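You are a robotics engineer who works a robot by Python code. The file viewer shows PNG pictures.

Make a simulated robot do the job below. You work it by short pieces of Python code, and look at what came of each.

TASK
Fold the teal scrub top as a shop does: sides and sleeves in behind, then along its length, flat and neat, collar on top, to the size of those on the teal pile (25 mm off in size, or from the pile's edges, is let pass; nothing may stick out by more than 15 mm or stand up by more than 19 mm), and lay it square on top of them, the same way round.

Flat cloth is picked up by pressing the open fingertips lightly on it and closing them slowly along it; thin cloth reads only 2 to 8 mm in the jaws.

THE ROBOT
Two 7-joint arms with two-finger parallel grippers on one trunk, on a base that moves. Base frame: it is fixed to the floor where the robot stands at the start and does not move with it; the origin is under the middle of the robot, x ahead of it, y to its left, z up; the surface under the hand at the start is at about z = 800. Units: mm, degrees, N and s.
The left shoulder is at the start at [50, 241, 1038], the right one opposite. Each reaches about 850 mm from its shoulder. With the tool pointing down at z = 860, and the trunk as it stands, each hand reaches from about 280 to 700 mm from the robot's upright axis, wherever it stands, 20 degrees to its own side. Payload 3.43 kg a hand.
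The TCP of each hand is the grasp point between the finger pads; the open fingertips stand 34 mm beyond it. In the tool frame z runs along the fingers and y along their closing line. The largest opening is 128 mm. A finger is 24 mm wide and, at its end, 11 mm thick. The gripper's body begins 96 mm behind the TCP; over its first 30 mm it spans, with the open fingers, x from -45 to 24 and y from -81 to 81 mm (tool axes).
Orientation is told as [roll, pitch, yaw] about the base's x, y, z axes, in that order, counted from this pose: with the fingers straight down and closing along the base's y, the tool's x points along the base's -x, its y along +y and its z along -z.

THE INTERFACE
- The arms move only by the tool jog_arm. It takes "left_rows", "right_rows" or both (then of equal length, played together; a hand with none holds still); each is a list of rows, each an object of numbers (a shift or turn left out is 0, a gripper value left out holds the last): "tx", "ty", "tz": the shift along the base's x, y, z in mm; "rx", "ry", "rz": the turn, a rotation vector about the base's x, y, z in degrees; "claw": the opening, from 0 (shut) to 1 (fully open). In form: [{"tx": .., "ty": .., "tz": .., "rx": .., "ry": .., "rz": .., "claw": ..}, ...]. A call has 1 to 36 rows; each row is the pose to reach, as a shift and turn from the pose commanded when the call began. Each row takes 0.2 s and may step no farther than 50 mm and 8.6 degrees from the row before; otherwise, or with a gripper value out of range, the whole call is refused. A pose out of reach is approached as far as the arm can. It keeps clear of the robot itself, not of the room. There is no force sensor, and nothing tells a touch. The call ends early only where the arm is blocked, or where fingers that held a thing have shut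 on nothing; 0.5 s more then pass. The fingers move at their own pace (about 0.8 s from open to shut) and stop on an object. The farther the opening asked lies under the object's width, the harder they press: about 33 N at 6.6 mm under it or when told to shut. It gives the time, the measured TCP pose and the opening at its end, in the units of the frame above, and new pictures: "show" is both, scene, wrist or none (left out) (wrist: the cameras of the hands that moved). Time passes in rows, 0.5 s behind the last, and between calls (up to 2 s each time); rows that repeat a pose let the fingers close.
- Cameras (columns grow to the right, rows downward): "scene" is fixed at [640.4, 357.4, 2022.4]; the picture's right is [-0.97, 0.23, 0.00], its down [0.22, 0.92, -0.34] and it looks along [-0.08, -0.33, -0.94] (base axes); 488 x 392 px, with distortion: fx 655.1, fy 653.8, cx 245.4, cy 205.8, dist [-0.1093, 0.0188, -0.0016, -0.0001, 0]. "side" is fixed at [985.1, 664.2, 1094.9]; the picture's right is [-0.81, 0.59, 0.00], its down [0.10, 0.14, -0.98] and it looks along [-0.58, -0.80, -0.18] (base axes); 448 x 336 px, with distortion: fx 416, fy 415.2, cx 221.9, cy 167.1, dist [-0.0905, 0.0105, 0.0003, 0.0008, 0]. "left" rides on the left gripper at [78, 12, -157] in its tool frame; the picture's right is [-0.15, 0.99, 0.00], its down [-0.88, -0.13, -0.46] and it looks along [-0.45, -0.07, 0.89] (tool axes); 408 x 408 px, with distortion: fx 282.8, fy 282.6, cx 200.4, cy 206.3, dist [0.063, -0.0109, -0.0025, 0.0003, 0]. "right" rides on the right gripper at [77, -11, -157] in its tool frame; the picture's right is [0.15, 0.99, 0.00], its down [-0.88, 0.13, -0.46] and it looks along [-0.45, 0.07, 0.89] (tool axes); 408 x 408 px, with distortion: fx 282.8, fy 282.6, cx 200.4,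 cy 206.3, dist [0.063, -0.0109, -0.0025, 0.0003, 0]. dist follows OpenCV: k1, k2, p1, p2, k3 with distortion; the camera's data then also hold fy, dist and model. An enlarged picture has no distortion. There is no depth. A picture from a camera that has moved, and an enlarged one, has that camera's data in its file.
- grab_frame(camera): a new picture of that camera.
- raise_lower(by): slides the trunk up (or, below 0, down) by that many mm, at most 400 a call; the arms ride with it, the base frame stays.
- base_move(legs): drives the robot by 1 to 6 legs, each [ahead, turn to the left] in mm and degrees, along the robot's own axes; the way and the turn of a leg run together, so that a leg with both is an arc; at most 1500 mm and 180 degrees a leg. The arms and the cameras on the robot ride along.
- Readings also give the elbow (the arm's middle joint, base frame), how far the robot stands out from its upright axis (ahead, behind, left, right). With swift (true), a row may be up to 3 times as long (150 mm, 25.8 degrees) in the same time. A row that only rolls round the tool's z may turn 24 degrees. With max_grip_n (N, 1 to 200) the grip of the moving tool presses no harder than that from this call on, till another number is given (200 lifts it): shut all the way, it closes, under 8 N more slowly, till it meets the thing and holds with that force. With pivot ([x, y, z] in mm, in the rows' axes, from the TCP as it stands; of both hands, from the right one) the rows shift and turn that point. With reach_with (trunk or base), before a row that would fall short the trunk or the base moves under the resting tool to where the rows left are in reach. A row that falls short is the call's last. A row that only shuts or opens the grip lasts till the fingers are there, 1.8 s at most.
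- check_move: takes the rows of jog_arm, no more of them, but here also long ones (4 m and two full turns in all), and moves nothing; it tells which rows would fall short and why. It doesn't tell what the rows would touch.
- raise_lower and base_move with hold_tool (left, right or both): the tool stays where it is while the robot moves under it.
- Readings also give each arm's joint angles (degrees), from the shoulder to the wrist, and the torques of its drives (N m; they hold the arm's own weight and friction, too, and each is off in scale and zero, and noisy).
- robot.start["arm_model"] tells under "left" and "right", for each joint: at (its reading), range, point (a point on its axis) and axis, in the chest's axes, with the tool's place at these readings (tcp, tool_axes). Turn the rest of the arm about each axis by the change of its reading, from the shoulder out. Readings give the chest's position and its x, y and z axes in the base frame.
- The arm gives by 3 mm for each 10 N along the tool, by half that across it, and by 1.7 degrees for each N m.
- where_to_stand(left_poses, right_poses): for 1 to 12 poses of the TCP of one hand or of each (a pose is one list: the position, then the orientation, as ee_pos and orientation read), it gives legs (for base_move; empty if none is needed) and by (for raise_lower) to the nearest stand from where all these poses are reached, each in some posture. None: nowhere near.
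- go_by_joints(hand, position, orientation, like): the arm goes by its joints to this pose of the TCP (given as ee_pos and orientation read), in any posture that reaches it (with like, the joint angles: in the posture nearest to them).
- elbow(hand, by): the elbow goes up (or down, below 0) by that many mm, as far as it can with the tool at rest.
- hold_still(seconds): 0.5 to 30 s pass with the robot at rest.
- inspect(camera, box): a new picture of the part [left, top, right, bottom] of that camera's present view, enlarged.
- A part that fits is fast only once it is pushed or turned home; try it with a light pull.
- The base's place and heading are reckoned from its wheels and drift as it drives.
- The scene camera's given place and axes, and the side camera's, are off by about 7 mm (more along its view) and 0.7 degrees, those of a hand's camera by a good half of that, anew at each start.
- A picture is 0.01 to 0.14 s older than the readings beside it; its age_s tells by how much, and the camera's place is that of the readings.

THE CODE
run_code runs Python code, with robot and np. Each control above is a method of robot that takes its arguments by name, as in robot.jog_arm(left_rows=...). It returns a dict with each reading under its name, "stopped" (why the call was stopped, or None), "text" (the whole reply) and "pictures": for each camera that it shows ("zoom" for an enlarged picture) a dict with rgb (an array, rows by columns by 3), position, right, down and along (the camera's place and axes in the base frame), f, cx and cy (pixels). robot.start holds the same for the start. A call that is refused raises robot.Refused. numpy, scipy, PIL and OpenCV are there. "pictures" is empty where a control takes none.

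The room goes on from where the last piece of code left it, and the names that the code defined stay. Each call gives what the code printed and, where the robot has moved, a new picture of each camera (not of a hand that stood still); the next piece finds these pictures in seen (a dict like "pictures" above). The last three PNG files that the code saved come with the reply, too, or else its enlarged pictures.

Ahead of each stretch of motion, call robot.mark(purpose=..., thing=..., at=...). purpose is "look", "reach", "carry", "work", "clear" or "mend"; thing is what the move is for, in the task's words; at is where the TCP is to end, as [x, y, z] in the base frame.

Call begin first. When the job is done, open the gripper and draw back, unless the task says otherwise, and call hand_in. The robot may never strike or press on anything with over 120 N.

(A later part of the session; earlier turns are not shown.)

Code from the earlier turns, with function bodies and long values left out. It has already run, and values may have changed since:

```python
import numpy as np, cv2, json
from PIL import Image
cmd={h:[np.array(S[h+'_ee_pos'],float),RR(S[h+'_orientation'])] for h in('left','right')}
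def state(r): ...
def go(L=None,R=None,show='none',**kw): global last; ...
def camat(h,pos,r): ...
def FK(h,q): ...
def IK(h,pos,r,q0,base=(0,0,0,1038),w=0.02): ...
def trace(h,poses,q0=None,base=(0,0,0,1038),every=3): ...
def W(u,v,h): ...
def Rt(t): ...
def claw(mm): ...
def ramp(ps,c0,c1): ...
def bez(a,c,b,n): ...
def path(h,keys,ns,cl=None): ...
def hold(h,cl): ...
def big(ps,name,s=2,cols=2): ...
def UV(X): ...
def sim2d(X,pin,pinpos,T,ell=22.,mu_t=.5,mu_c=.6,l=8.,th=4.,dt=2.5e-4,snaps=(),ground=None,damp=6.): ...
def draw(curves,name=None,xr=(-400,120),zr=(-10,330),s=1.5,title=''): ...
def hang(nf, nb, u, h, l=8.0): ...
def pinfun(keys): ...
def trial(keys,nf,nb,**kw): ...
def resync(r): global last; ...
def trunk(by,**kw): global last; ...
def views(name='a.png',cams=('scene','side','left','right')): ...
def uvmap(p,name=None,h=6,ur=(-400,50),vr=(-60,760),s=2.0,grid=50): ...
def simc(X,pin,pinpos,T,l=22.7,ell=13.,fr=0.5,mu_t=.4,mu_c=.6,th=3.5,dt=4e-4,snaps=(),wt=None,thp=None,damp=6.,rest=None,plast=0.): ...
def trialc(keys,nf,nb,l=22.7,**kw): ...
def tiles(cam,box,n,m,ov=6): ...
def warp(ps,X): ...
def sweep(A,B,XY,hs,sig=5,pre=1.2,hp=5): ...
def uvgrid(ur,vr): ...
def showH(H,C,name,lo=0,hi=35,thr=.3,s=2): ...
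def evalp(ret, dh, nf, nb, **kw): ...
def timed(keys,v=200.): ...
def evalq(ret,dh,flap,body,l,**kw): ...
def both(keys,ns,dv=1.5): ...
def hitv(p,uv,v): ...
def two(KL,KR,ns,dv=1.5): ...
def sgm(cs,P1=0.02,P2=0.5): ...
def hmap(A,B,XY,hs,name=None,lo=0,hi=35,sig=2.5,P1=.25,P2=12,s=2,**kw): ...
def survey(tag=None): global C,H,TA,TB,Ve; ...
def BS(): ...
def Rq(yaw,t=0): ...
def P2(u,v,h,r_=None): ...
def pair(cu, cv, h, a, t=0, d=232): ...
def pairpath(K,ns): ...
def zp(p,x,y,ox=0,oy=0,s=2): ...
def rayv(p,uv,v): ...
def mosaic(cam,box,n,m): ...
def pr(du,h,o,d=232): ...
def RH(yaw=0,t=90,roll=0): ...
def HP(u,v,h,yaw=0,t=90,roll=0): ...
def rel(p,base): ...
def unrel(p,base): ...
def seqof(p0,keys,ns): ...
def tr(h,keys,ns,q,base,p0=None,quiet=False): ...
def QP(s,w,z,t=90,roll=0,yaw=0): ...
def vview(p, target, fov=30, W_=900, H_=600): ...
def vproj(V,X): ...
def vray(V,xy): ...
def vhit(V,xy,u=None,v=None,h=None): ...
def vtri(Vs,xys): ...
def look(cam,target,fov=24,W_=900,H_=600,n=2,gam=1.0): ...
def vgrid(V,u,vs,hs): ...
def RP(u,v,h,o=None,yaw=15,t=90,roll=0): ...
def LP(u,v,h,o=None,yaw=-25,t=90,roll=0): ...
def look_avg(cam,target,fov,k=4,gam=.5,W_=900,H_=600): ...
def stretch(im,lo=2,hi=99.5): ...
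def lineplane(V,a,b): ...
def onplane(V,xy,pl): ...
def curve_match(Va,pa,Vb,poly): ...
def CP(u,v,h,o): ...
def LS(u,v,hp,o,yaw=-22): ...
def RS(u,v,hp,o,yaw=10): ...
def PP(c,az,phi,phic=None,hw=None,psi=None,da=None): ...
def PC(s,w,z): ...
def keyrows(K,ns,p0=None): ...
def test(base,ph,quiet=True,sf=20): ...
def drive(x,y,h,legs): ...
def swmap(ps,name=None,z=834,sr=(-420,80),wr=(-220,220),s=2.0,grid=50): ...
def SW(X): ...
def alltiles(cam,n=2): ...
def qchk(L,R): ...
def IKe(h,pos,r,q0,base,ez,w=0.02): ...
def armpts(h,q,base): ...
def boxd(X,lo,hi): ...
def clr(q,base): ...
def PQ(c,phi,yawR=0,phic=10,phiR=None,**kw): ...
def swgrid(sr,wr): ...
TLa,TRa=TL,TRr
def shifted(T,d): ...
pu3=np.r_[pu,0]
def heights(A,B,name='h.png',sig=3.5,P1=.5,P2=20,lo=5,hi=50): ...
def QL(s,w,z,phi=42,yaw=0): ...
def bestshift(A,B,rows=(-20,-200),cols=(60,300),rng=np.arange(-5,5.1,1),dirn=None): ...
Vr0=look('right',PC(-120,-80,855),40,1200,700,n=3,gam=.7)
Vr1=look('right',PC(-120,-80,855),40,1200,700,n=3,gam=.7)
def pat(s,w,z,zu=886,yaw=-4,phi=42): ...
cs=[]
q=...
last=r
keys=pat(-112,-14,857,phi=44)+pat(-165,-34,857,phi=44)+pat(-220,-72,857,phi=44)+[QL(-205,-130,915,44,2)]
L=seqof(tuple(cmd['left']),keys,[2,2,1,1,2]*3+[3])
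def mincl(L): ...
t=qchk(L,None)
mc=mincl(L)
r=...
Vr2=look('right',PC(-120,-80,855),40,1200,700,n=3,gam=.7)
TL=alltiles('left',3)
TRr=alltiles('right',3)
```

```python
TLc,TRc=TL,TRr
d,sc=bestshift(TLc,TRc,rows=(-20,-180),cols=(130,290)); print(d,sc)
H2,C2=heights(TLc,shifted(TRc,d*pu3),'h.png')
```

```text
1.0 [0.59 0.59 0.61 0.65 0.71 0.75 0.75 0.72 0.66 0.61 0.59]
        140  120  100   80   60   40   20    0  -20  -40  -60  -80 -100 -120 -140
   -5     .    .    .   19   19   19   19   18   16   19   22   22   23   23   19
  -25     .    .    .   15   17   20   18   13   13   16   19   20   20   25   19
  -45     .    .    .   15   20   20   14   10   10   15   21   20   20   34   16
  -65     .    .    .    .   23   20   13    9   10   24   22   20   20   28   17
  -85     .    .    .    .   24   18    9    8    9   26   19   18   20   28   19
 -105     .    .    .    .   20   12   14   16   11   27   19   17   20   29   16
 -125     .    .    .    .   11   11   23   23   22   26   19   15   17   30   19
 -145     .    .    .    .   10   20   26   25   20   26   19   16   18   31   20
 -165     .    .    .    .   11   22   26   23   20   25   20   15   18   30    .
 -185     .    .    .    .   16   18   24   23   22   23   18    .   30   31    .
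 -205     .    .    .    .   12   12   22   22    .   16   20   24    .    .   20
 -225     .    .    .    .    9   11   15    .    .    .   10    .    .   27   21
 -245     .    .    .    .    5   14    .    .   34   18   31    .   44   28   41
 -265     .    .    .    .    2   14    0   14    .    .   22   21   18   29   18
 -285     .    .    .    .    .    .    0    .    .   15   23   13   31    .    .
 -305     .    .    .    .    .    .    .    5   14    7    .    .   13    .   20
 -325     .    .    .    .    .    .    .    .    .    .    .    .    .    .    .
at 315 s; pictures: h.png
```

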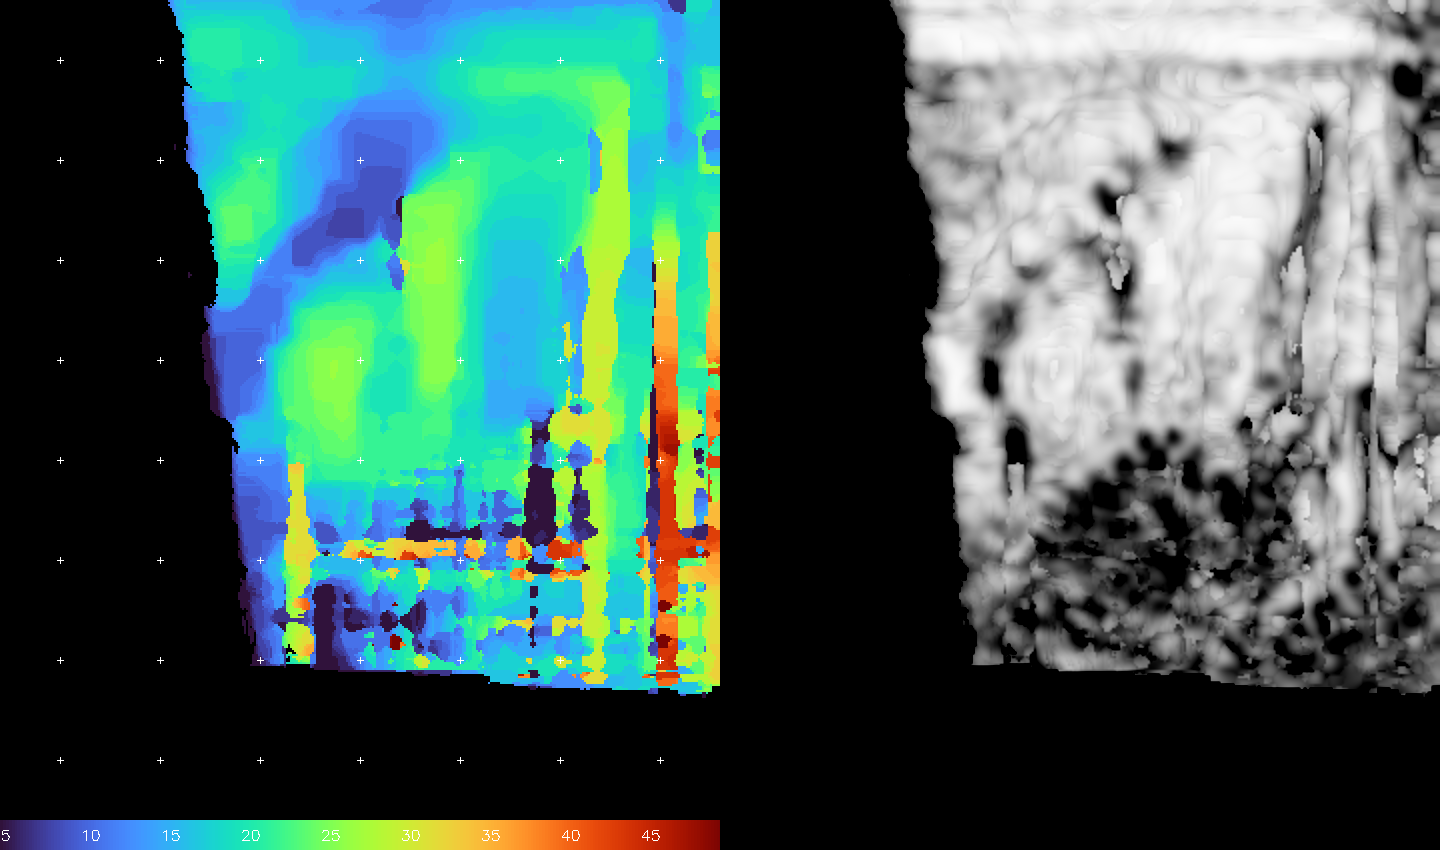

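```python
robot.mark(purpose='work',thing='teal scrub top',at=QL(-105,-146,847,44,0)[0].tolist())
keys=[QL(-140,-176,890,44,1),QL(-105,-177,852,44,0),QL(-105,-168,847,44,0),QL(-105,-146,848,44,0),QL(-105,-146,848,44,0),QL(-105,-172,850,44,0),QL(-125,-180,870,44,0)]
L=seqof(tuple(cmd['left']),keys,[2,2,1,4,1,2,1]); L=[p[:2]+(0.,) for p in L]
t=qchk(L,None); mc=mincl(L); print(t,mc)
if t.startswith('every') and mc>85: r=go(L); print(r['left_elbow'],clr(np.array(r['left_joint angles']),BS()))
Vr2=look('right',PC(-120,-80,855),40,1200,700,n=3,gam=.7)
Image.fromarray(Vr2['rgb']).save('c.png')
TL=alltiles('left',3)
Image.fromarray(np.hstack([swmap(TLc,z=847,sr=(-230,30),wr=(-200,-60),s=4,grid=10),swmap(TL,z=847,sr=(-230,30),wr=(-200,-60),s=4,grid=10)])).save('b.png'); print(SW(TL[0]['position']))
```

```text
every row is in reach 168
left [634.8, 477.8, 893.2] [-0.4, 46.0, -169.3] open 0.0 | cmd [635.8 477.7 893.6] | q [71.0, 33.7, -98.6, 101.4, 23.2, -56.3, -102.4] tq [13.8, -0.25, 6.41, 0.23, -0.64, 0.04, -0.04]
right [632.5, 357.5, 1071.5] [-24.9, -14.8, 113.6] open 119.9 | cmd [ 632.7  357.5 1069.2] | q [71.8, 19.7, -59.7, 103.1, 55.8, -96.1, -15.1] tq [9.98, -0.4, 5.28, 2.02, -0.57, 0.37, -0.07]
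t 317.6 stopped None chest [152.2, 151.2, 1232.3] base [149.8, 153.5, 25.8]
[255.0, 640.0, 1142.0] [179, 194, 353]
[-209.59612313 -192.36449948 1058.4       ]
at 318 s; pictures: scene, left, side, c.png, b.png
```

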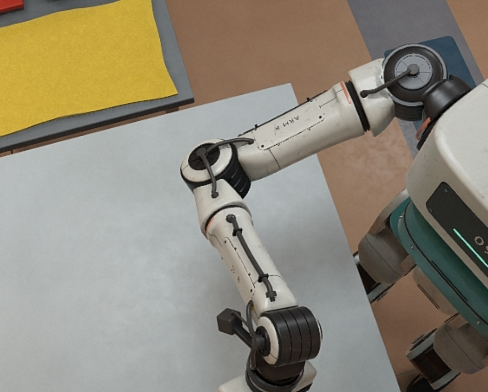

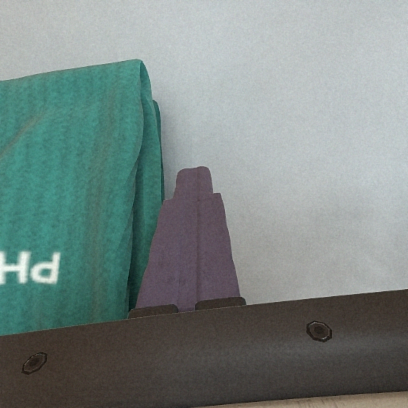

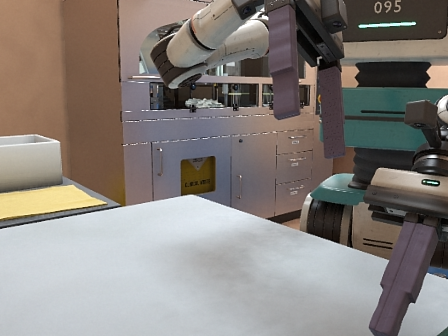

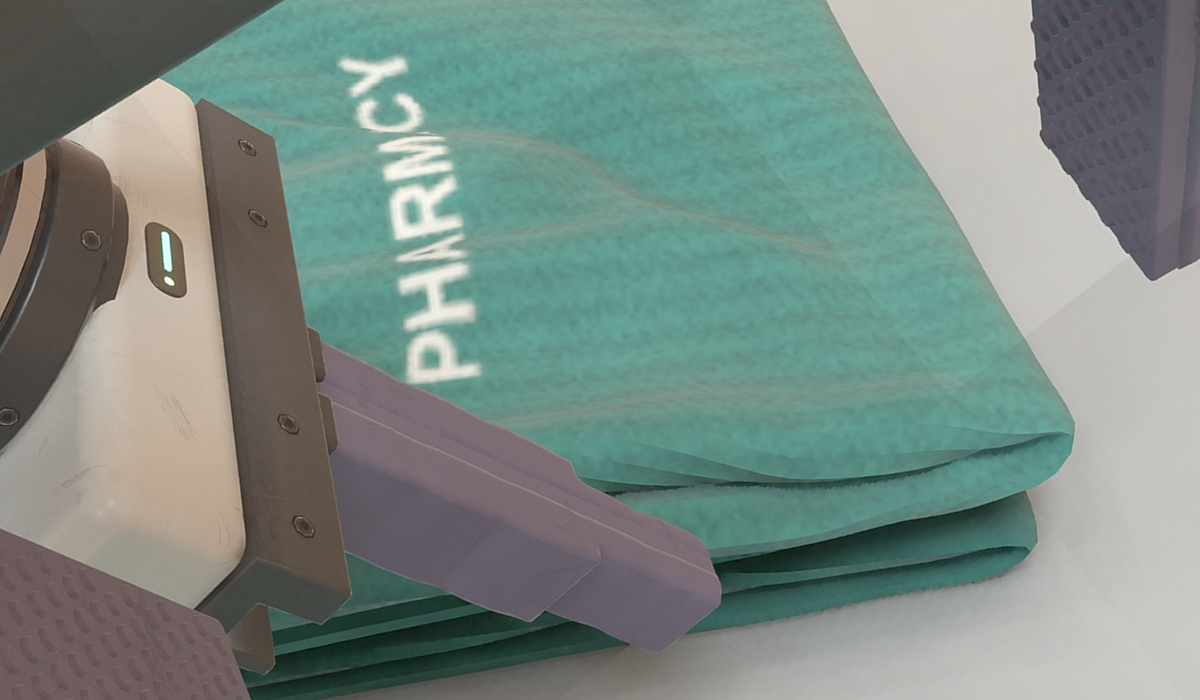

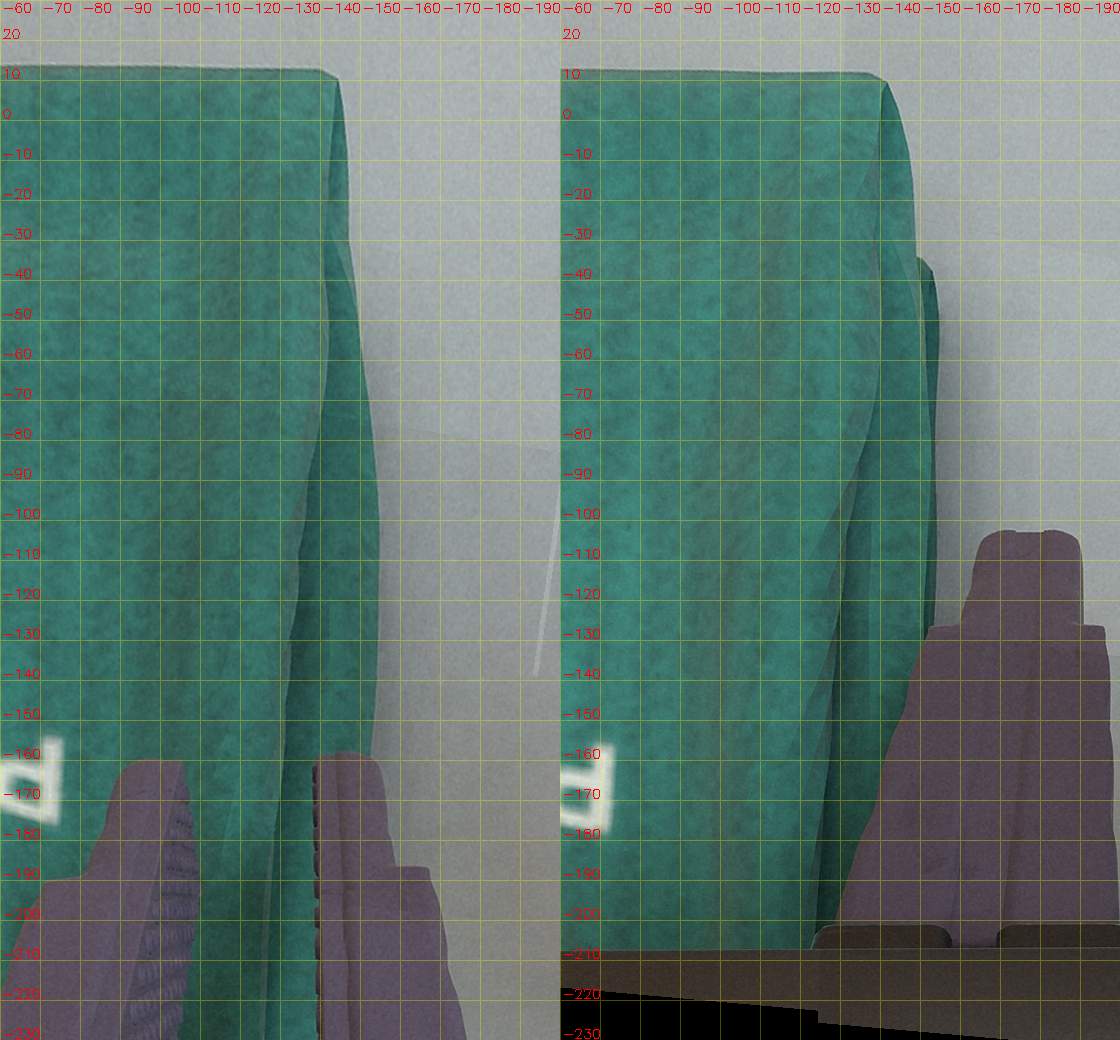

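```python
def enh(im,g=.6): return (255*(im/255.)**g).astype(np.uint8)
T2=tiles('left',(110,50,200,230),1,2)
a=swmap(TLc,z=847,sr=(-150,20),wr=(-175,-110),s=6,grid=0); b=swmap(T2,z=847,sr=(-150,20),wr=(-175,-110),s=6,grid=0)
im=np.hstack([enh(a),enh(b)])
for k in(0,1):
    for w_ in range(-170,-110,10):
        x=k*390+(-110-w_)*6; cv2.line(im,(x,0),(x,25),(255,0,0),1); cv2.line(im,(x,770),(x,790),(255,0,0),1); cv2.putText(im,str(-w_),(x-12,38),0,.4,(255,0,0),1)
Image.fromarray(im).save('b.png')
```

```text
at 318 s; pictures: b.png
```

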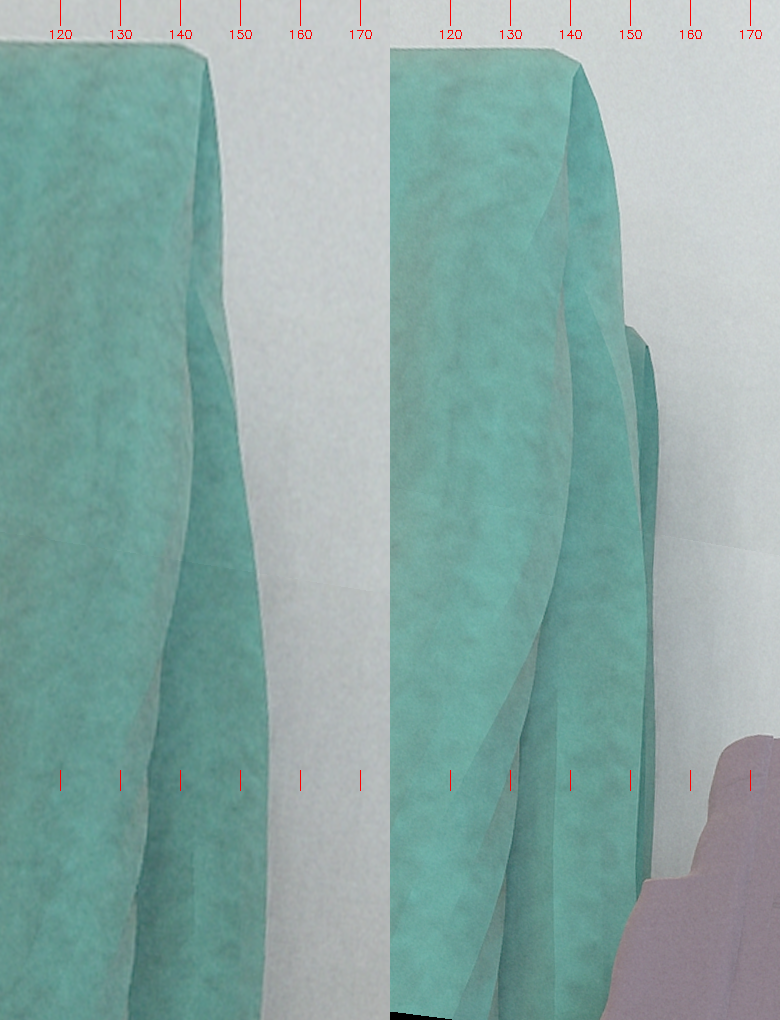

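```python
def roll_in(s,sg=1,e=-152,dz=0,phi=44,deep=0):
    # e: where the edge lies; sg=+1 pushes to the left
    a=e-sg*11.5
    return [QL(s,a-sg*7,847+dz,phi,0),QL(s,a+sg*8,847+dz,phi,0),QL(s,a+sg*16,853+dz,phi,0),QL(s,a+sg*24,858+dz,phi,0),QL(s,a+sg*(33+deep),859+dz,phi,0),QL(s,a+sg*(34+deep),874+dz,phi,0),QL(s-4,a+sg*(28+deep),892+dz,phi,0)]
robot.mark(purpose='work',thing='teal scrub top',at=QL(-105,-130,859,44,0)[0].tolist())
keys=roll_in(-105)+[QL(-190,-134,905,44,0)]
L=seqof(tuple(cmd['left']),keys,[2,2,1,1,2,1,1,3]); L=[p[:2]+(0.,) for p in L]
t=qchk(L,None); mc=mincl(L); print(t,mc)
if t.startswith('every') and mc>85: r=go(L)
Vr2=look('right',PC(-120,-80,855),40,1200,700,n=3,gam=.7)
Image.fromarray(Vr2['rgb']).save('c.png')
TL=alltiles('left',3)
def edgeview(Ts,name,sr=(-200,20),wr=(-175,-100),z=847,s=5):
    ims=[]
    for T_ in Ts:
        im=enh(swmap(T_,z=z,sr=sr,wr=wr,s=s,grid=0))
        for w_ in range(int(np.ceil(wr[0]/10))*10,wr[1],10):
            x=int((wr[1]-w_)*s); cv2.putText(im,str(abs(w_)),(x-12,14),0,.4,(255,0,0),1)
            for s_ in range(0,sr[0],-50): y=int((sr[1]-s_)*s); cv2.line(im,(x,y-6),(x,y+6),(255,0,0),1); cv2.putText(im,str(s_),(2,y-8),0,.4,(0,0,255),1)
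        ims.append(im)
    Image.fromarray(np.hstack(ims)).save(name)
edgeview([TLc,TL],'b.png'); print(SW(TL[0]['position']))
```

```text
every row is in reach 161
left [562.7, 511.0, 928.5] [-0.3, 46.1, -169.3] open 0.0 | cmd [563.4 510.8 928.6] | q [74.5, 49.0, -100.2, 118.9, 23.4, -58.2, -102.2] tq [11.62, 0.5, 6.38, 0.53, -0.68, -0.02, -0.03]
right [632.7, 357.4, 1071.3] [-24.9, -14.8, 113.5] open 119.9 | cmd [ 632.7  357.5 1069.2] | q [71.8, 19.7, -59.7, 103.1, 55.8, -96.1, -15.1] tq [10.29, -1.0, 5.54, 2.0, -0.63, 0.35, -0.02]
t 320.7 stopped None chest [152.2, 151.2, 1232.3] base [149.8, 153.5, 25.8]
[-274.57315797 -146.29949168 1093.5       ]
at 321 s; pictures: scene, left, side, c.png, b.png
```

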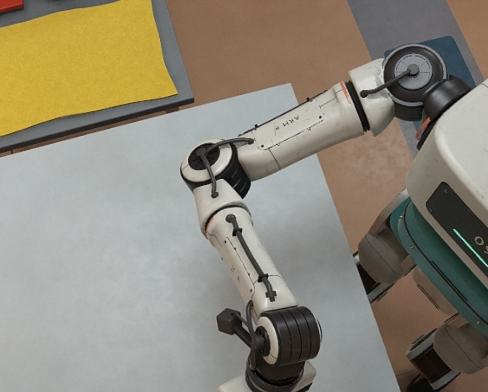

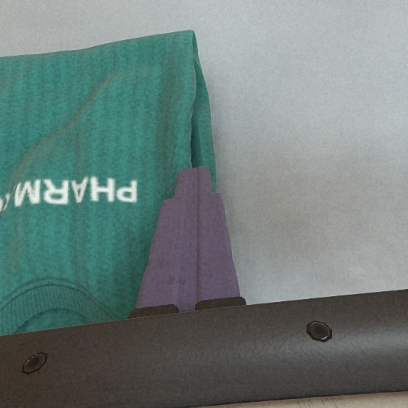

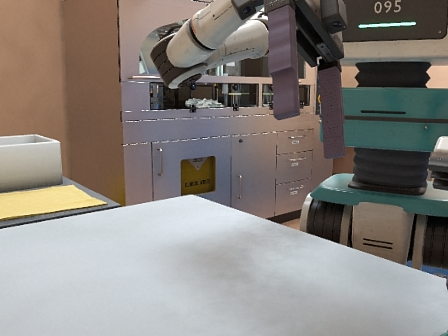

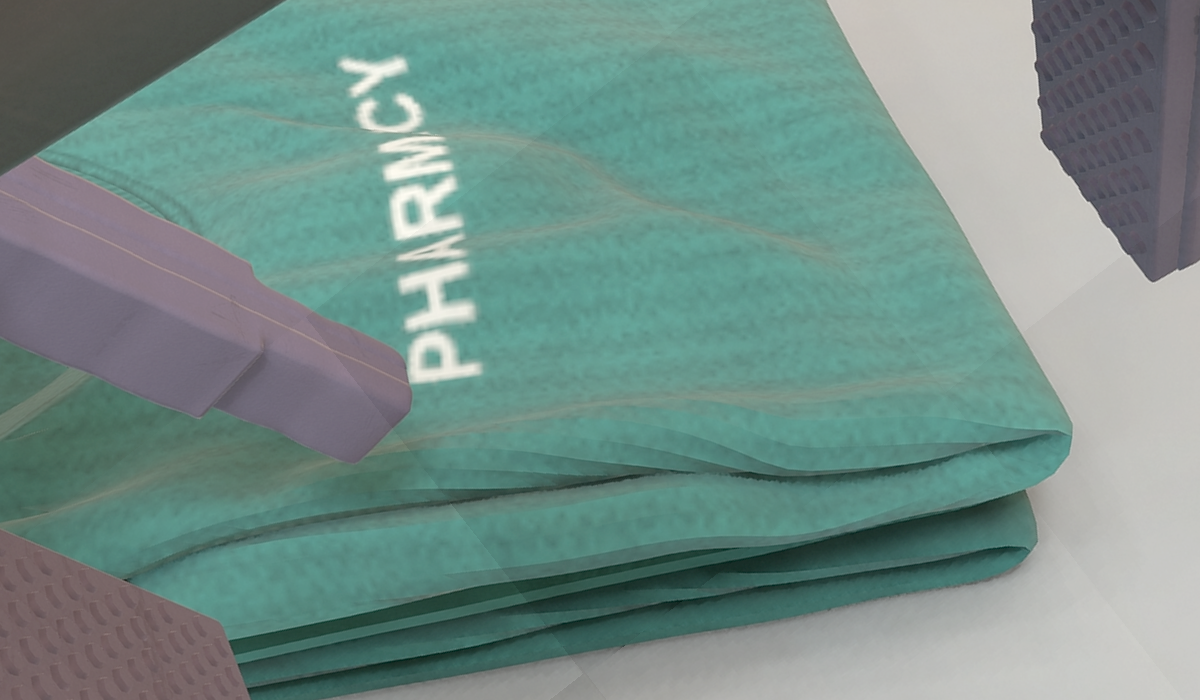

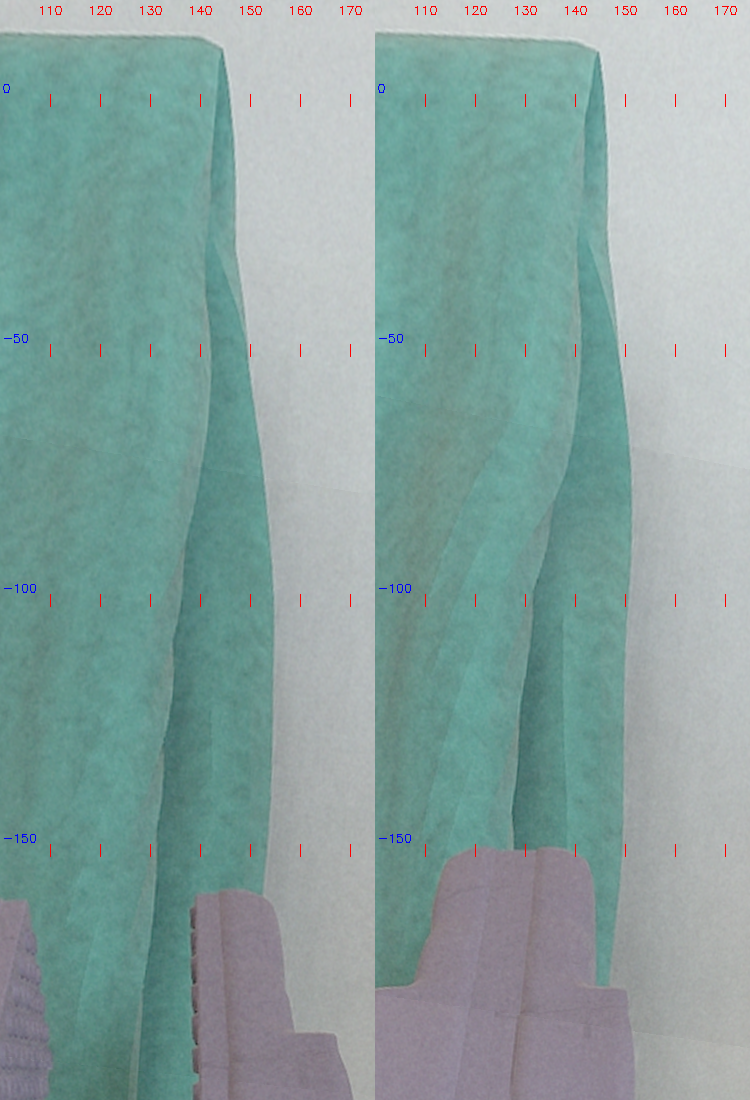

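```python
def sim(L,q=None):
    q=np.array(last['left_joint angles']) if q is None else q; cs=[];es=[];qs=[]
    for p in L: q,e,el=IK('left',p[0],p[1],q,BS()); cs.append(min(clr(q,BS()))); es.append(e); qs.append(q)
    return round(max(es),1),min(cs),np.abs(np.diff(qs,axis=0)).max().round(),q.round().astype(int).tolist(),int(np.array(qs)[:,6].min()),int(np.array(qs)[:,0].min())
for phi,yaw in[(44,0),(55,0),(65,0),(55,-10),(55,10),(70,10)]:
    keys=[QL(-230,20,925,(44+phi)/2,yaw/2),QL(-280,165,915,phi,yaw),QL(-280,165,850,phi,yaw),QL(-280,135,850,phi,yaw),QL(-200,165,850,phi,yaw),QL(-70,165,850,phi,yaw),QL(-70,135,850,phi,yaw)]
    L=seqof(tuple(cmd['left']),keys,[4,4,2,2,2,3,2]); print(phi,yaw,sim(L),qchk(L,None))
```

```text
44 0 (np.float64(23.4), 101, np.float64(39.0), [79, 45, -112, 59, 90, -14, -171], -171, 75) left hand would fall short: row 8 (row 8: joint 7 at its end (1 is at the shoulder); short by 15.0 mm and 0.0 
55 0 (np.float64(33.6), 143, np.float64(43.0), [81, 41, -109, 55, 90, -29, -171], -171, 76) left hand would fall short: row 8, 9, 10, 14, 15, 16, 17, 18, 19 (row 8: joint 7 at its end (1 is at the shoul
65 0 (np.float64(46.5), 157, np.float64(34.0), [82, 36, -107, 49, 90, -41, -171], -171, 77) left hand would fall short: row 8, 9, 10, 13, 14, 15, 16, 17, 18, 19 (row 8: joint 7 at its end (1 is at the s
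55 -10 (np.float64(57.4), 147, np.float64(41.0), [86, 42, -120, 60, 90, -22, -171], -171, 77) left hand would fall short: row 6, 7, 8, 9, 10, 11, 12, 13, 14, 15, 16, 17, 18, 19 (row 6: joint 7 at its end 
55 10 (np.float64(9.9), 121, np.float64(13.0), [78, 38, -102, 49, 89, -35, -170], -171, 76) left hand would fall short: row 17, 18 (row 17: joint 7 at its end (1 is at the shoulder); short by 27.0 mm an
70 10 (np.float64(35.7), 146, np.float64(13.0), [80, 29, -100, 37, 90, -51, -171], -171, 77) left hand would fall short: row 15, 16, 17, 18, 19 (row 15: joint 7 at its end (1 is at the shoulder); short b
at 321 s; pictures: scene, side
```

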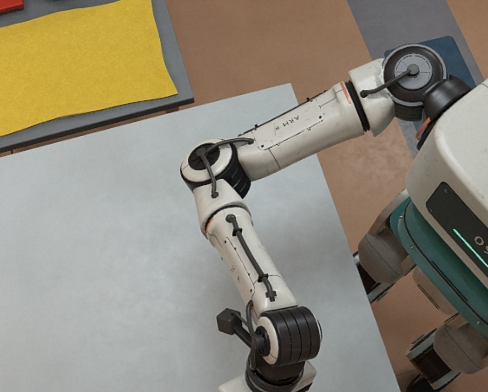

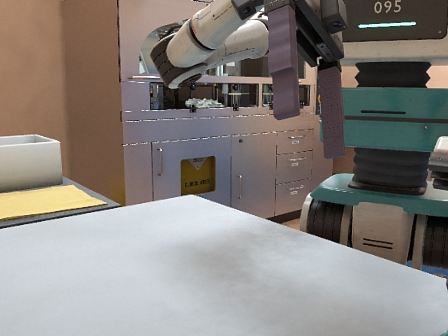

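```python
def QM(s,w,z,phi=50,yaw=0,roll=0): return QP(s,w,z,90-phi,roll,yaw)
for phi,yaw,ro in[(50,0,0),(50,8,0),(58,5,0),(50,0,-30),(50,0,-45)]:
    keys=[QM(-200,-30,950,(44+phi)/2,yaw/2,(-90+ro)/2),QM(-200,75,980,phi,yaw,ro),QM(-280,165,900,phi,yaw,ro),QM(-280,165,850,phi,yaw,ro),QM(-280,135,850,phi,yaw,ro),QM(-200,165,850,phi,yaw,ro),QM(-70,165,850,phi,yaw,ro),QM(-70,135,850,phi,yaw,ro)]
    L=seqof(tuple(cmd['left']),keys,[6,6,4,2,2,2,3,2]); print(phi,yaw,ro,sim(L),qchk(L,None))
```

```text
50 0 0 (np.float64(0.0), 101, np.float64(18.0), [69, 42, -85, 49, 93, -34, -103], -115, 61) every row is in reach
50 8 0 (np.float64(0.0), 100, np.float64(16.0), [69, 42, -85, 54, 76, -34, -80], -97, 58) every row is in reach
58 5 0 (np.float64(0.0), 114, np.float64(23.0), [72, 35, -83, 41, 86, -44, -96], -107, 64) every row is in reach
50 0 -30 (np.float64(0.0), 104, np.float64(18.0), [71, 42, -89, 49, 96, -32, -133], -145, 66) every row is in reach
50 0 -45 (np.float64(0.0), 105, np.float64(18.0), [72, 42, -91, 49, 98, -32, -148], -161, 69) every row is in reach
at 321 s; pictures: scene, side
```

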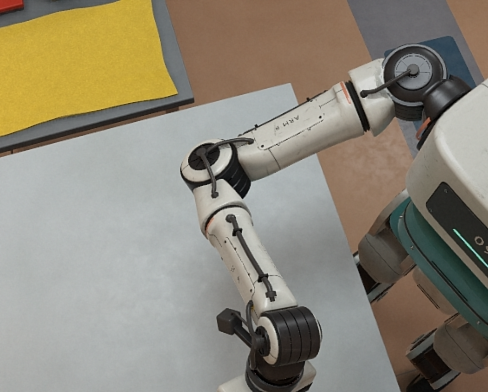

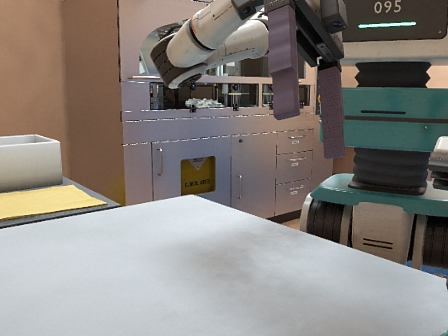

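```python
keys=[QM(-215,-20,955,50,2,-45),QM(-240,95,965,56,4,0)]
L=[p[:2]+(0.,) for p in seqof(tuple(cmd['left']),keys,[6,6])]
t=qchk(L,None); print(t,sim(L))
robot.mark(purpose='reach',thing='teal scrub top',at=QM(-280,165,850,56,4)[0].tolist())
if t.startswith('every'): r=go(L)
TL=alltiles('left',3); TRr=alltiles('right',3); TLd,TRd=TL,TRr
print(SW(TL[0]['position']))
edgeview([TL,TLa],'b.png',sr=(-350,20),wr=(90,175),z=852,s=3)
Image.fromarray(np.hstack([swmap(TL,z=850,sr=(-380,40)),swmap(TRr,z=850,sr=(-380,40))])).save('c.png')
```

```text
every row is in reach (np.float64(0.0), 145, np.float64(5.0), [78, 76, -84, 106, 72, -54, -66], -98, 74)
left [476.9, 726.6, 993.4] [33.8, -0.1, -75.0] open 0.0 | cmd [477.4 726.3 993.2] | q [75.1, 75.8, -80.5, 106.0, 72.0, -54.6, -65.8] tq [9.05, 1.91, 7.46, -0.65, -0.35, 0.24, 0.02]
right [632.6, 357.4, 1071.4] [-24.9, -14.8, 113.5] open 119.9 | cmd [ 632.7  357.5 1069.2] | q [71.8, 19.7, -59.8, 103.1, 55.8, -96.1, -15.1] tq [10.25, -0.64, 5.39, 1.93, -0.53, 0.4, -0.1]
t 323.6 stopped None chest [152.2, 151.1, 1232.3] base [149.8, 153.5, 25.8]
[-343.16425644  165.55791357 1130.4       ]
at 324 s; pictures: scene, left, side, b.png, c.png
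```

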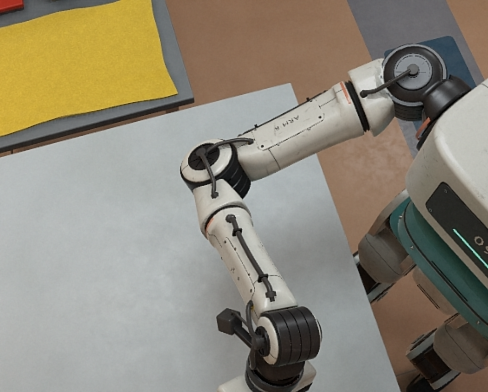

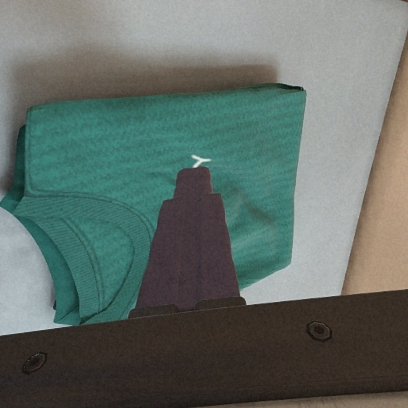

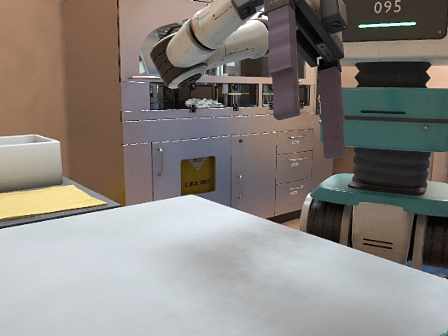

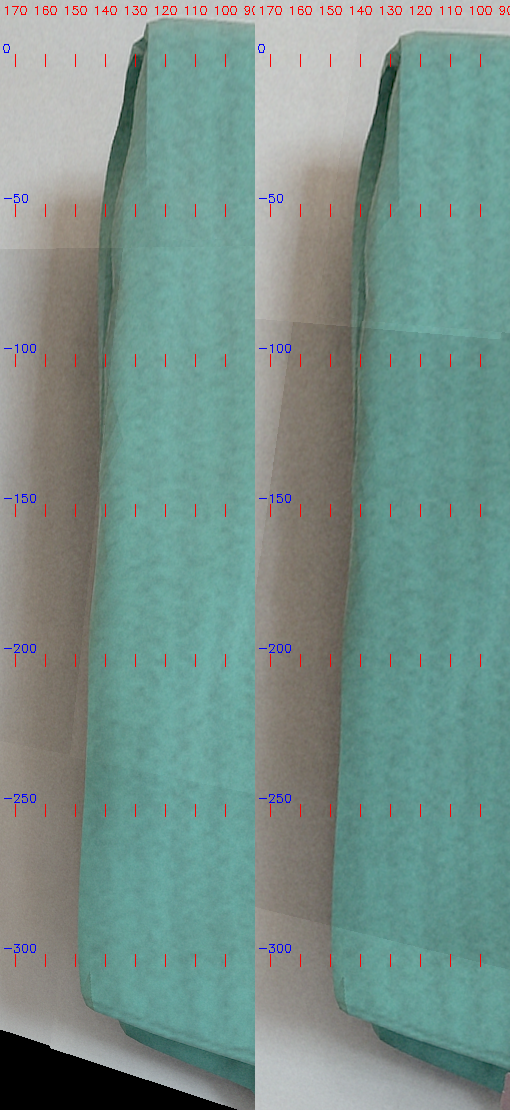

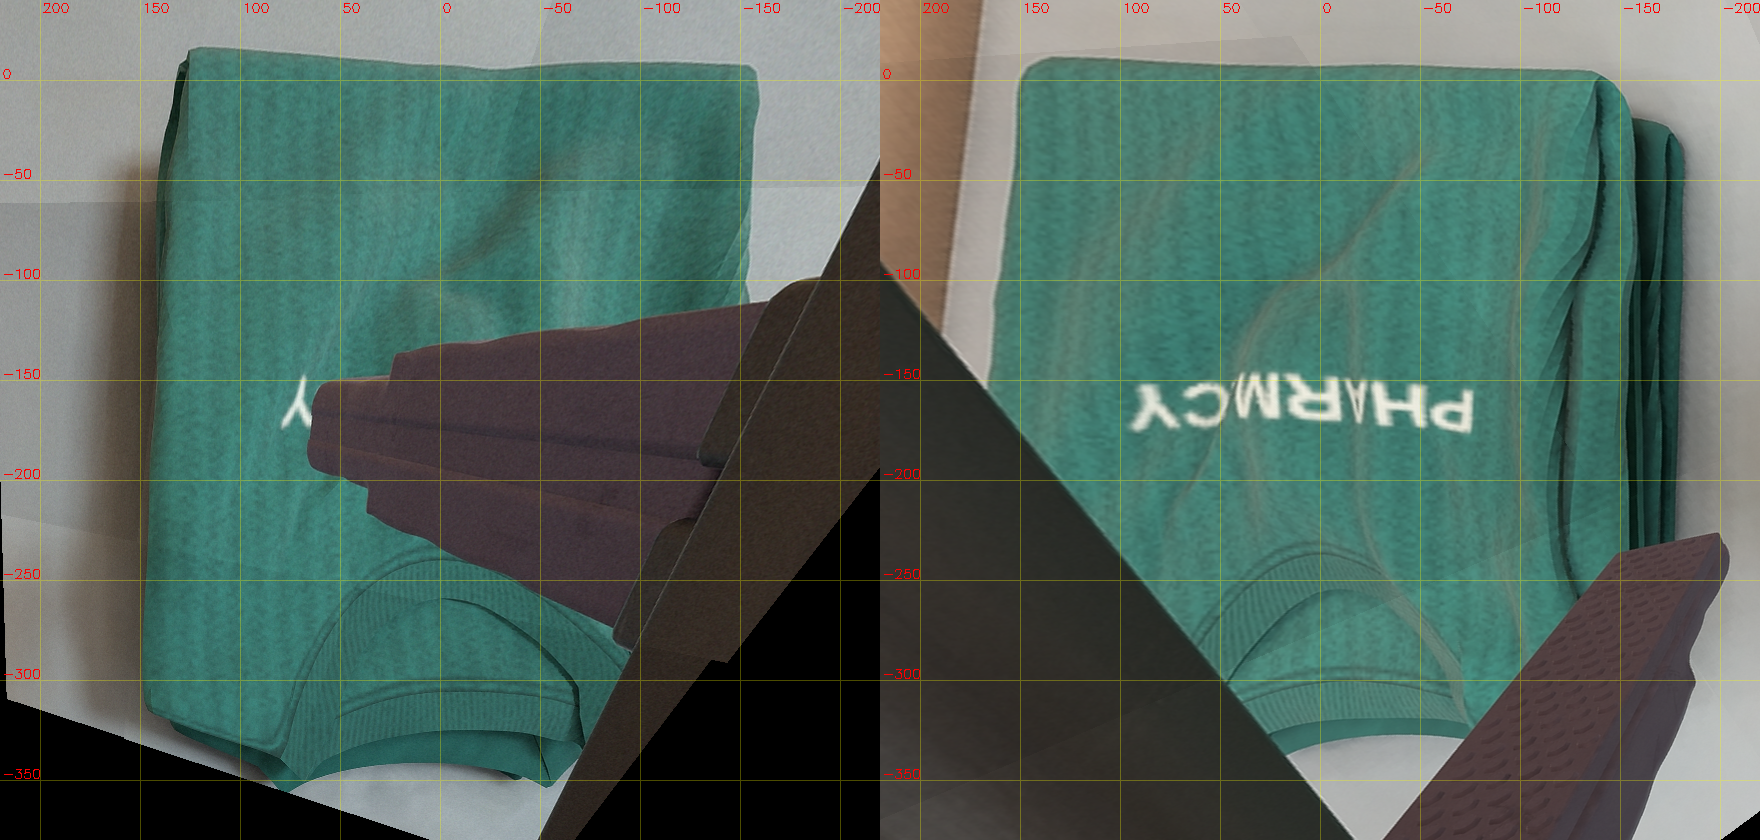

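```python
def pushL(s,e,d,z=845,phi=56,yaw=2): return [QM(s,e+20,z+2,phi,yaw),QM(s,e+12-d,z,phi,yaw),QM(s,e+12-d,z,phi,yaw),QM(s,e+19,z+2,phi,yaw)]
keys=[QM(-268,168,890,56,2)]+pushL(-275,149,30)+pushL(-195,145,27)+[QM(-200,160,900,56,3),QM(-200,105,950,56,4)]
L=[p[:2]+(0.,) for p in seqof(tuple(cmd['left']),keys,[3,2,4,1,2,2,4,1,2,2,2])]
t=qchk(L,None); s_=sim(L); print(t,s_)
robot.mark(purpose='work',thing='teal scrub top',at=QM(-275,131,845,56,2)[0].tolist())
if t.startswith('every') and s_[1]>85: r=go(L)
TL=alltiles('left',3); TRr=alltiles('right',3)
print(SW(TL[0]['position']))
edgeview([TL,TLd],'b.png',sr=(-350,20),wr=(90,175),z=852,s=3)
Image.fromarray(np.hstack([swmap(TL,z=850,sr=(-380,40)),swmap(TRr,z=850,sr=(-380,40))])).save('c.png')
```

```text
every row is in reach (np.float64(0.0), 109, np.float64(8.0), [76, 69, -82, 96, 73, -53, -69], -89, 62)
left [513.5, 744.5, 978.3] [34.0, 0.1, -75.4] open 0.0 | cmd [514.8 743.6 978.2] | q [77.5, 68.9, -84.5, 96.2, 73.1, -52.0, -69.1] tq [10.56, 1.46, 7.07, -0.88, -0.19, 0.44, -0.06]
right [632.6, 357.6, 1071.4] [-24.9, -14.8, 113.5] open 119.9 | cmd [ 632.7  357.5 1069.2] | q [71.9, 19.7, -59.7, 103.1, 55.9, -96.2, -15.1] tq [10.06, -0.94, 5.71, 2.43, -0.51, 0.43, -0.06]
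t 329.0 stopped None chest [152.1, 151.3, 1231.8] base [149.8, 153.5, 25.8]
[-303.91432899  176.15476195 1115.5       ]
at 329 s; pictures: scene, left, side, b.png, c.png
```

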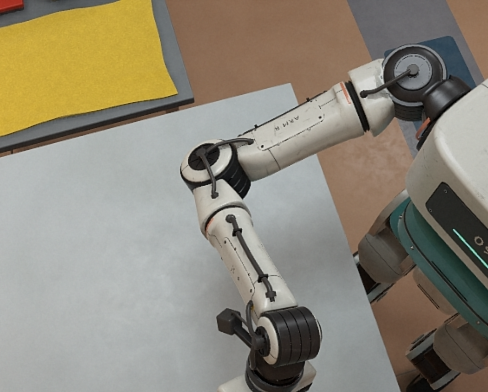

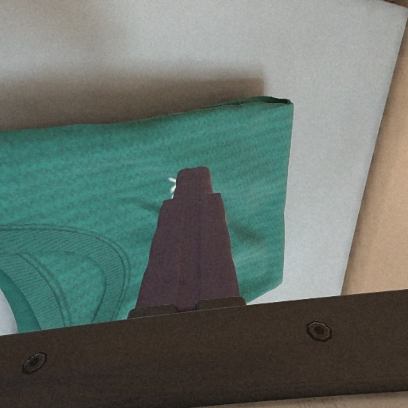

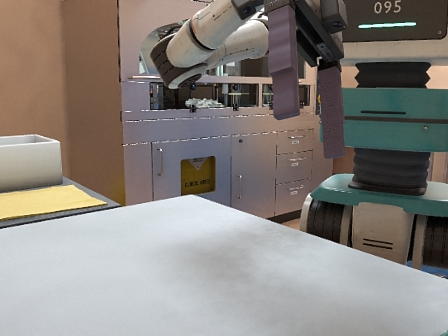

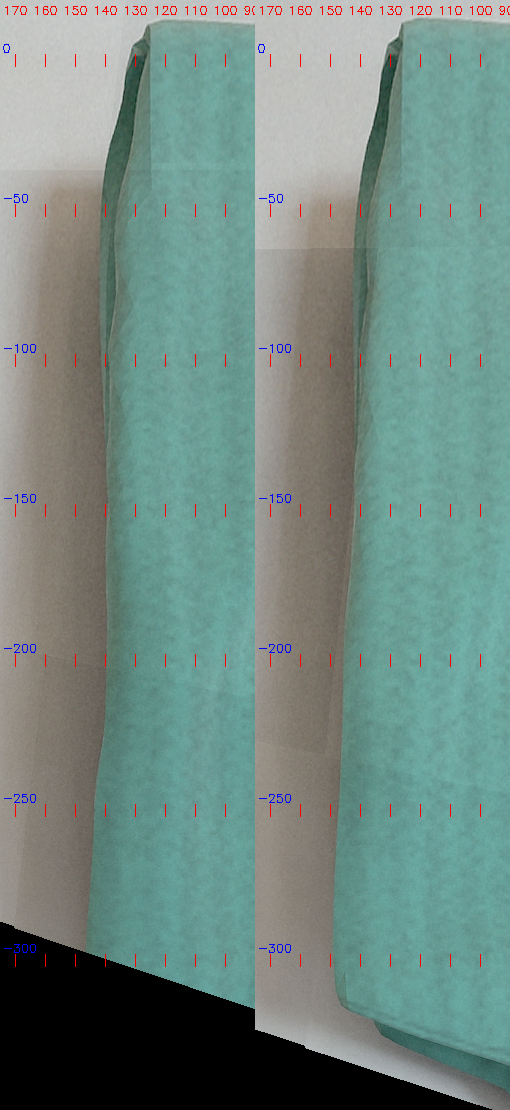

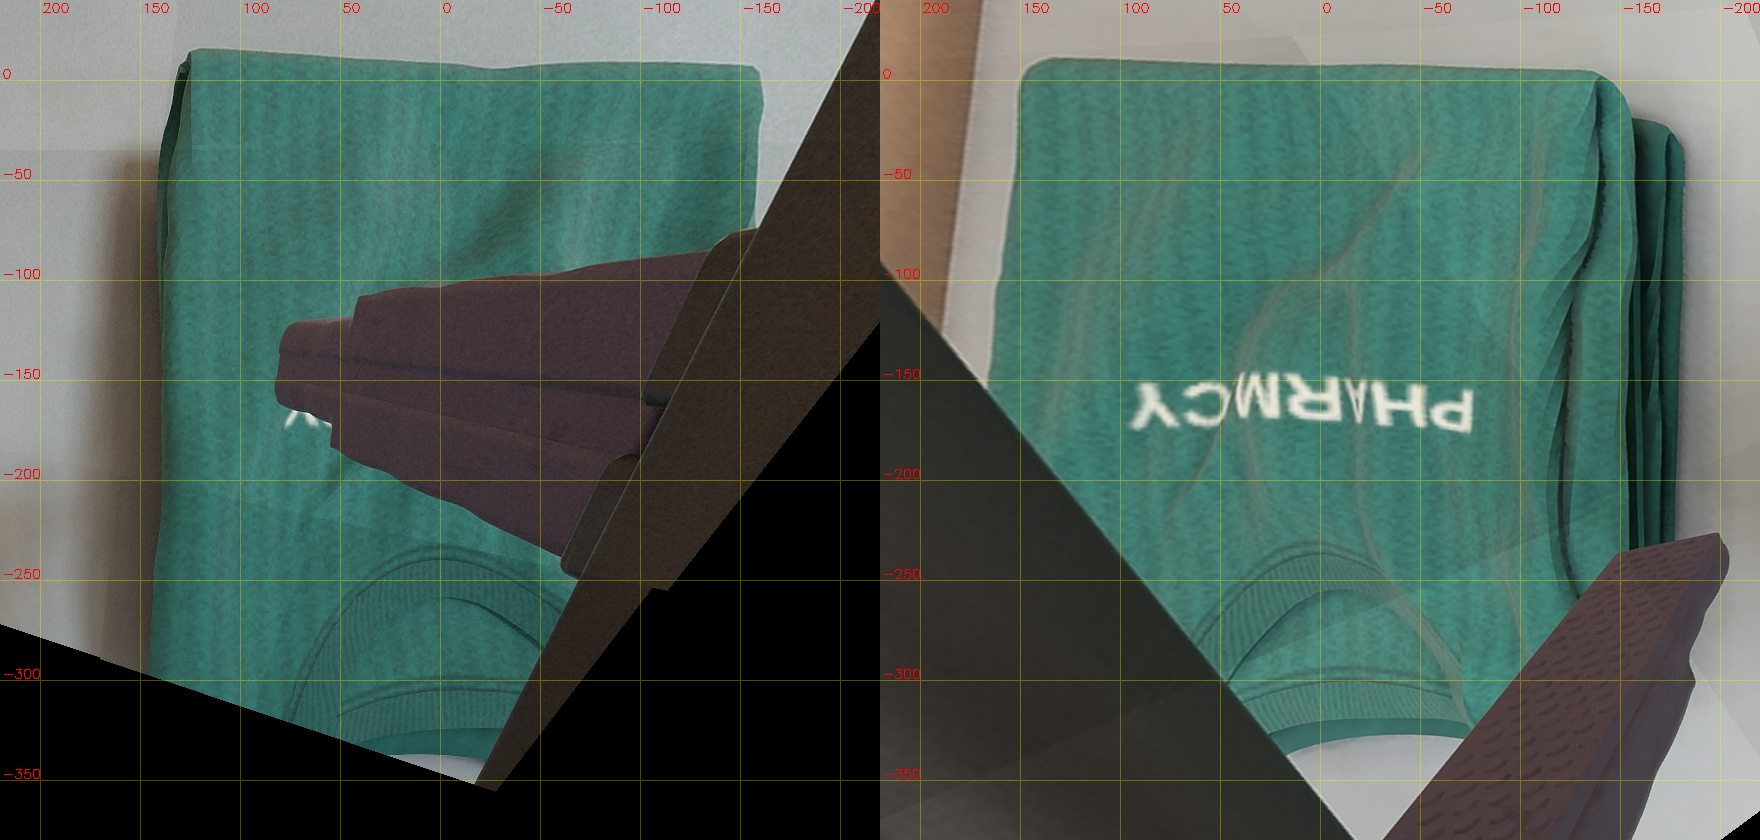

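```python
d,sc=bestshift(TL,TRr,rows=(-20,-100),cols=(60,290)); print(d,sc)
H2,C2=heights(TL,shifted(TRr,d*pu3),'h.png')
def QR(s,w,z,phi=20,yaw=80,roll=180): return QP(s,w,z,90-phi,roll,yaw)
b0=BS()
for dz in(0,-80,-160):
  for yaw in(60,75,90):
    for roll in(180,0):
        b=(b0[0],b0[1],b0[2],b0[3]+dz); out=[]
        q=np.array([60,20,-80,80,0,-50,0.]) if roll==180 else np.array([60,20,-80,80,0,-50,160.])
        for w_ in(-200,-130,-50):
            p=QR(-135,w_,875,20,yaw,roll); q,e,el=IK('right',p[0],p[1],q,b); out.append(round(e))
        print(dz,yaw,roll,out,q.round().astype(int).tolist(),el.round())
```

```text
-1.0 [0.61 0.61 0.62 0.65 0.66 0.65 0.63 0.61 0.61 0.62 0.62]
        140  120  100   80   60   40   20    0  -20  -40  -60  -80 -100 -120 -140
   -5     9   20   27   21   21   19   18   22   19   17   19   20   22   22   18
  -25    34   35   27   26   26   26   22   16   16   19   15   24   23   28   32
  -45    23   35   26   25   26   27   19   14   13   23   18   23   24   25   21
  -65    23   31   26   26   29   29   27   14   18   23   21   23   23   32   32
  -85    26   31   27   29   31   28   23   19   22   23   22   27   27   27   28
 -105    22   32   29   32   32   27   53    .   55   52   14   11   47   35   28
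 -125    12   23   19    8   29   11   15   16    .   13   11   18   19   14   15
 -145    24   32   19   29    .   27   19   15   14   13   13   14   14   12   10
 -165    16   20   19   16   15   13   18   15   12   14   12   11    9    8   10
 -185     7   30    5   15   21   18   18   16    6    4   23   16   17    1    6
 -205    10   36   10   14   25   19   15    8    9    8   28   10    6    .    4
 -225    28   38    9   14   19   17   24    .    6    7   25    1   10    8    0
 -245     3   37    5   12   18   16   16   13   16   25   20    2   27   13    .
 -265     7   34    .    3   17   14    9    8   13    8   12    6    .    .    .
 -285     8   32    3    4   19   10    9    9    9   10    7    4    .    .    .
 -305     .   32    3   15   17   14   18    .    6    8    5    .    .    .    .
 -325     .    .    .    .    .    8    6    0    0    0    0    .    .    .    .
0 60 180 [0, 0, 0] [56, 0, -90, 61, -15, -19, -10] [ 525.   83. 1059.]
0 60 0 [0, 0, 0] [52, 0, -83, 61, -10, -18, 158] [ 515.   79. 1044.]
0 75 180 [0, 0, 0] [61, 1, -94, 51, -11, 6, -11] [ 540.   85. 1081.]
0 75 0 [0, 0, 0] [62, 1, -96, 51, -2, 5, 161] [ 541.   86. 1085.]
0 90 180 [0, 0, 0] [63, -11, -94, 17, -12, 41, -15] [ 508.  142. 1095.]
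0 90 0 [0, 0, 0] [64, -11, -98, 17, -8, 41, 164] [ 508.  143. 1097.]
-80 60 180 [0, 0, 0] [68, 4, -95, 73, 2, -27, -14] [ 562.   76. 1035.]
-80 60 0 [0, 0, 0] [63, 4, -88, 73, 5, -27, 155] [ 553.   72. 1013.]
-80 75 180 [0, 0, 0] [76, 6, -104, 65, -2, -2, -4] [ 576.   75. 1071.]
-80 75 0 [0, 0, 0] [76, 6, -104, 65, 8, -2, 166] [ 576.   74. 1070.]
-80 90 180 [0, 0, 0] [74, 1, -100, 45, -13, 28, -2] [ 563.   96. 1063.]
-80 90 0 [0, 0, 0] [77, 0, -108, 45, 1, 27, 171] [ 565.  100. 1077.]
-160 60 180 [0, 0, 0] [79, 6, -95, 81, 16, -32, -18] [ 581.   74. 1010.]
-160 60 0 [0, 0, 0] [73, 6, -87, 81, 18, -34, 151] [575.  70. 982.]
-160 75 180 [0, 0, 0] [91, 7, -111, 73, 7, -4, 1] [ 589.   72. 1068.]
-160 75 0 [0, 0, 0] [90, 7, -110, 73, 17, -5, 170] [ 589.   71. 1064.]
-160 90 180 [0, 0, 0] [85, 5, -104, 55, -11, 24, 9] [ 583.   82. 1042.]
-160 90 0 [0, 0, 0] [58, -3, -44, 55, 84, -49, 38] [530.  99. 919.]
at 329 s; pictures: h.png
```

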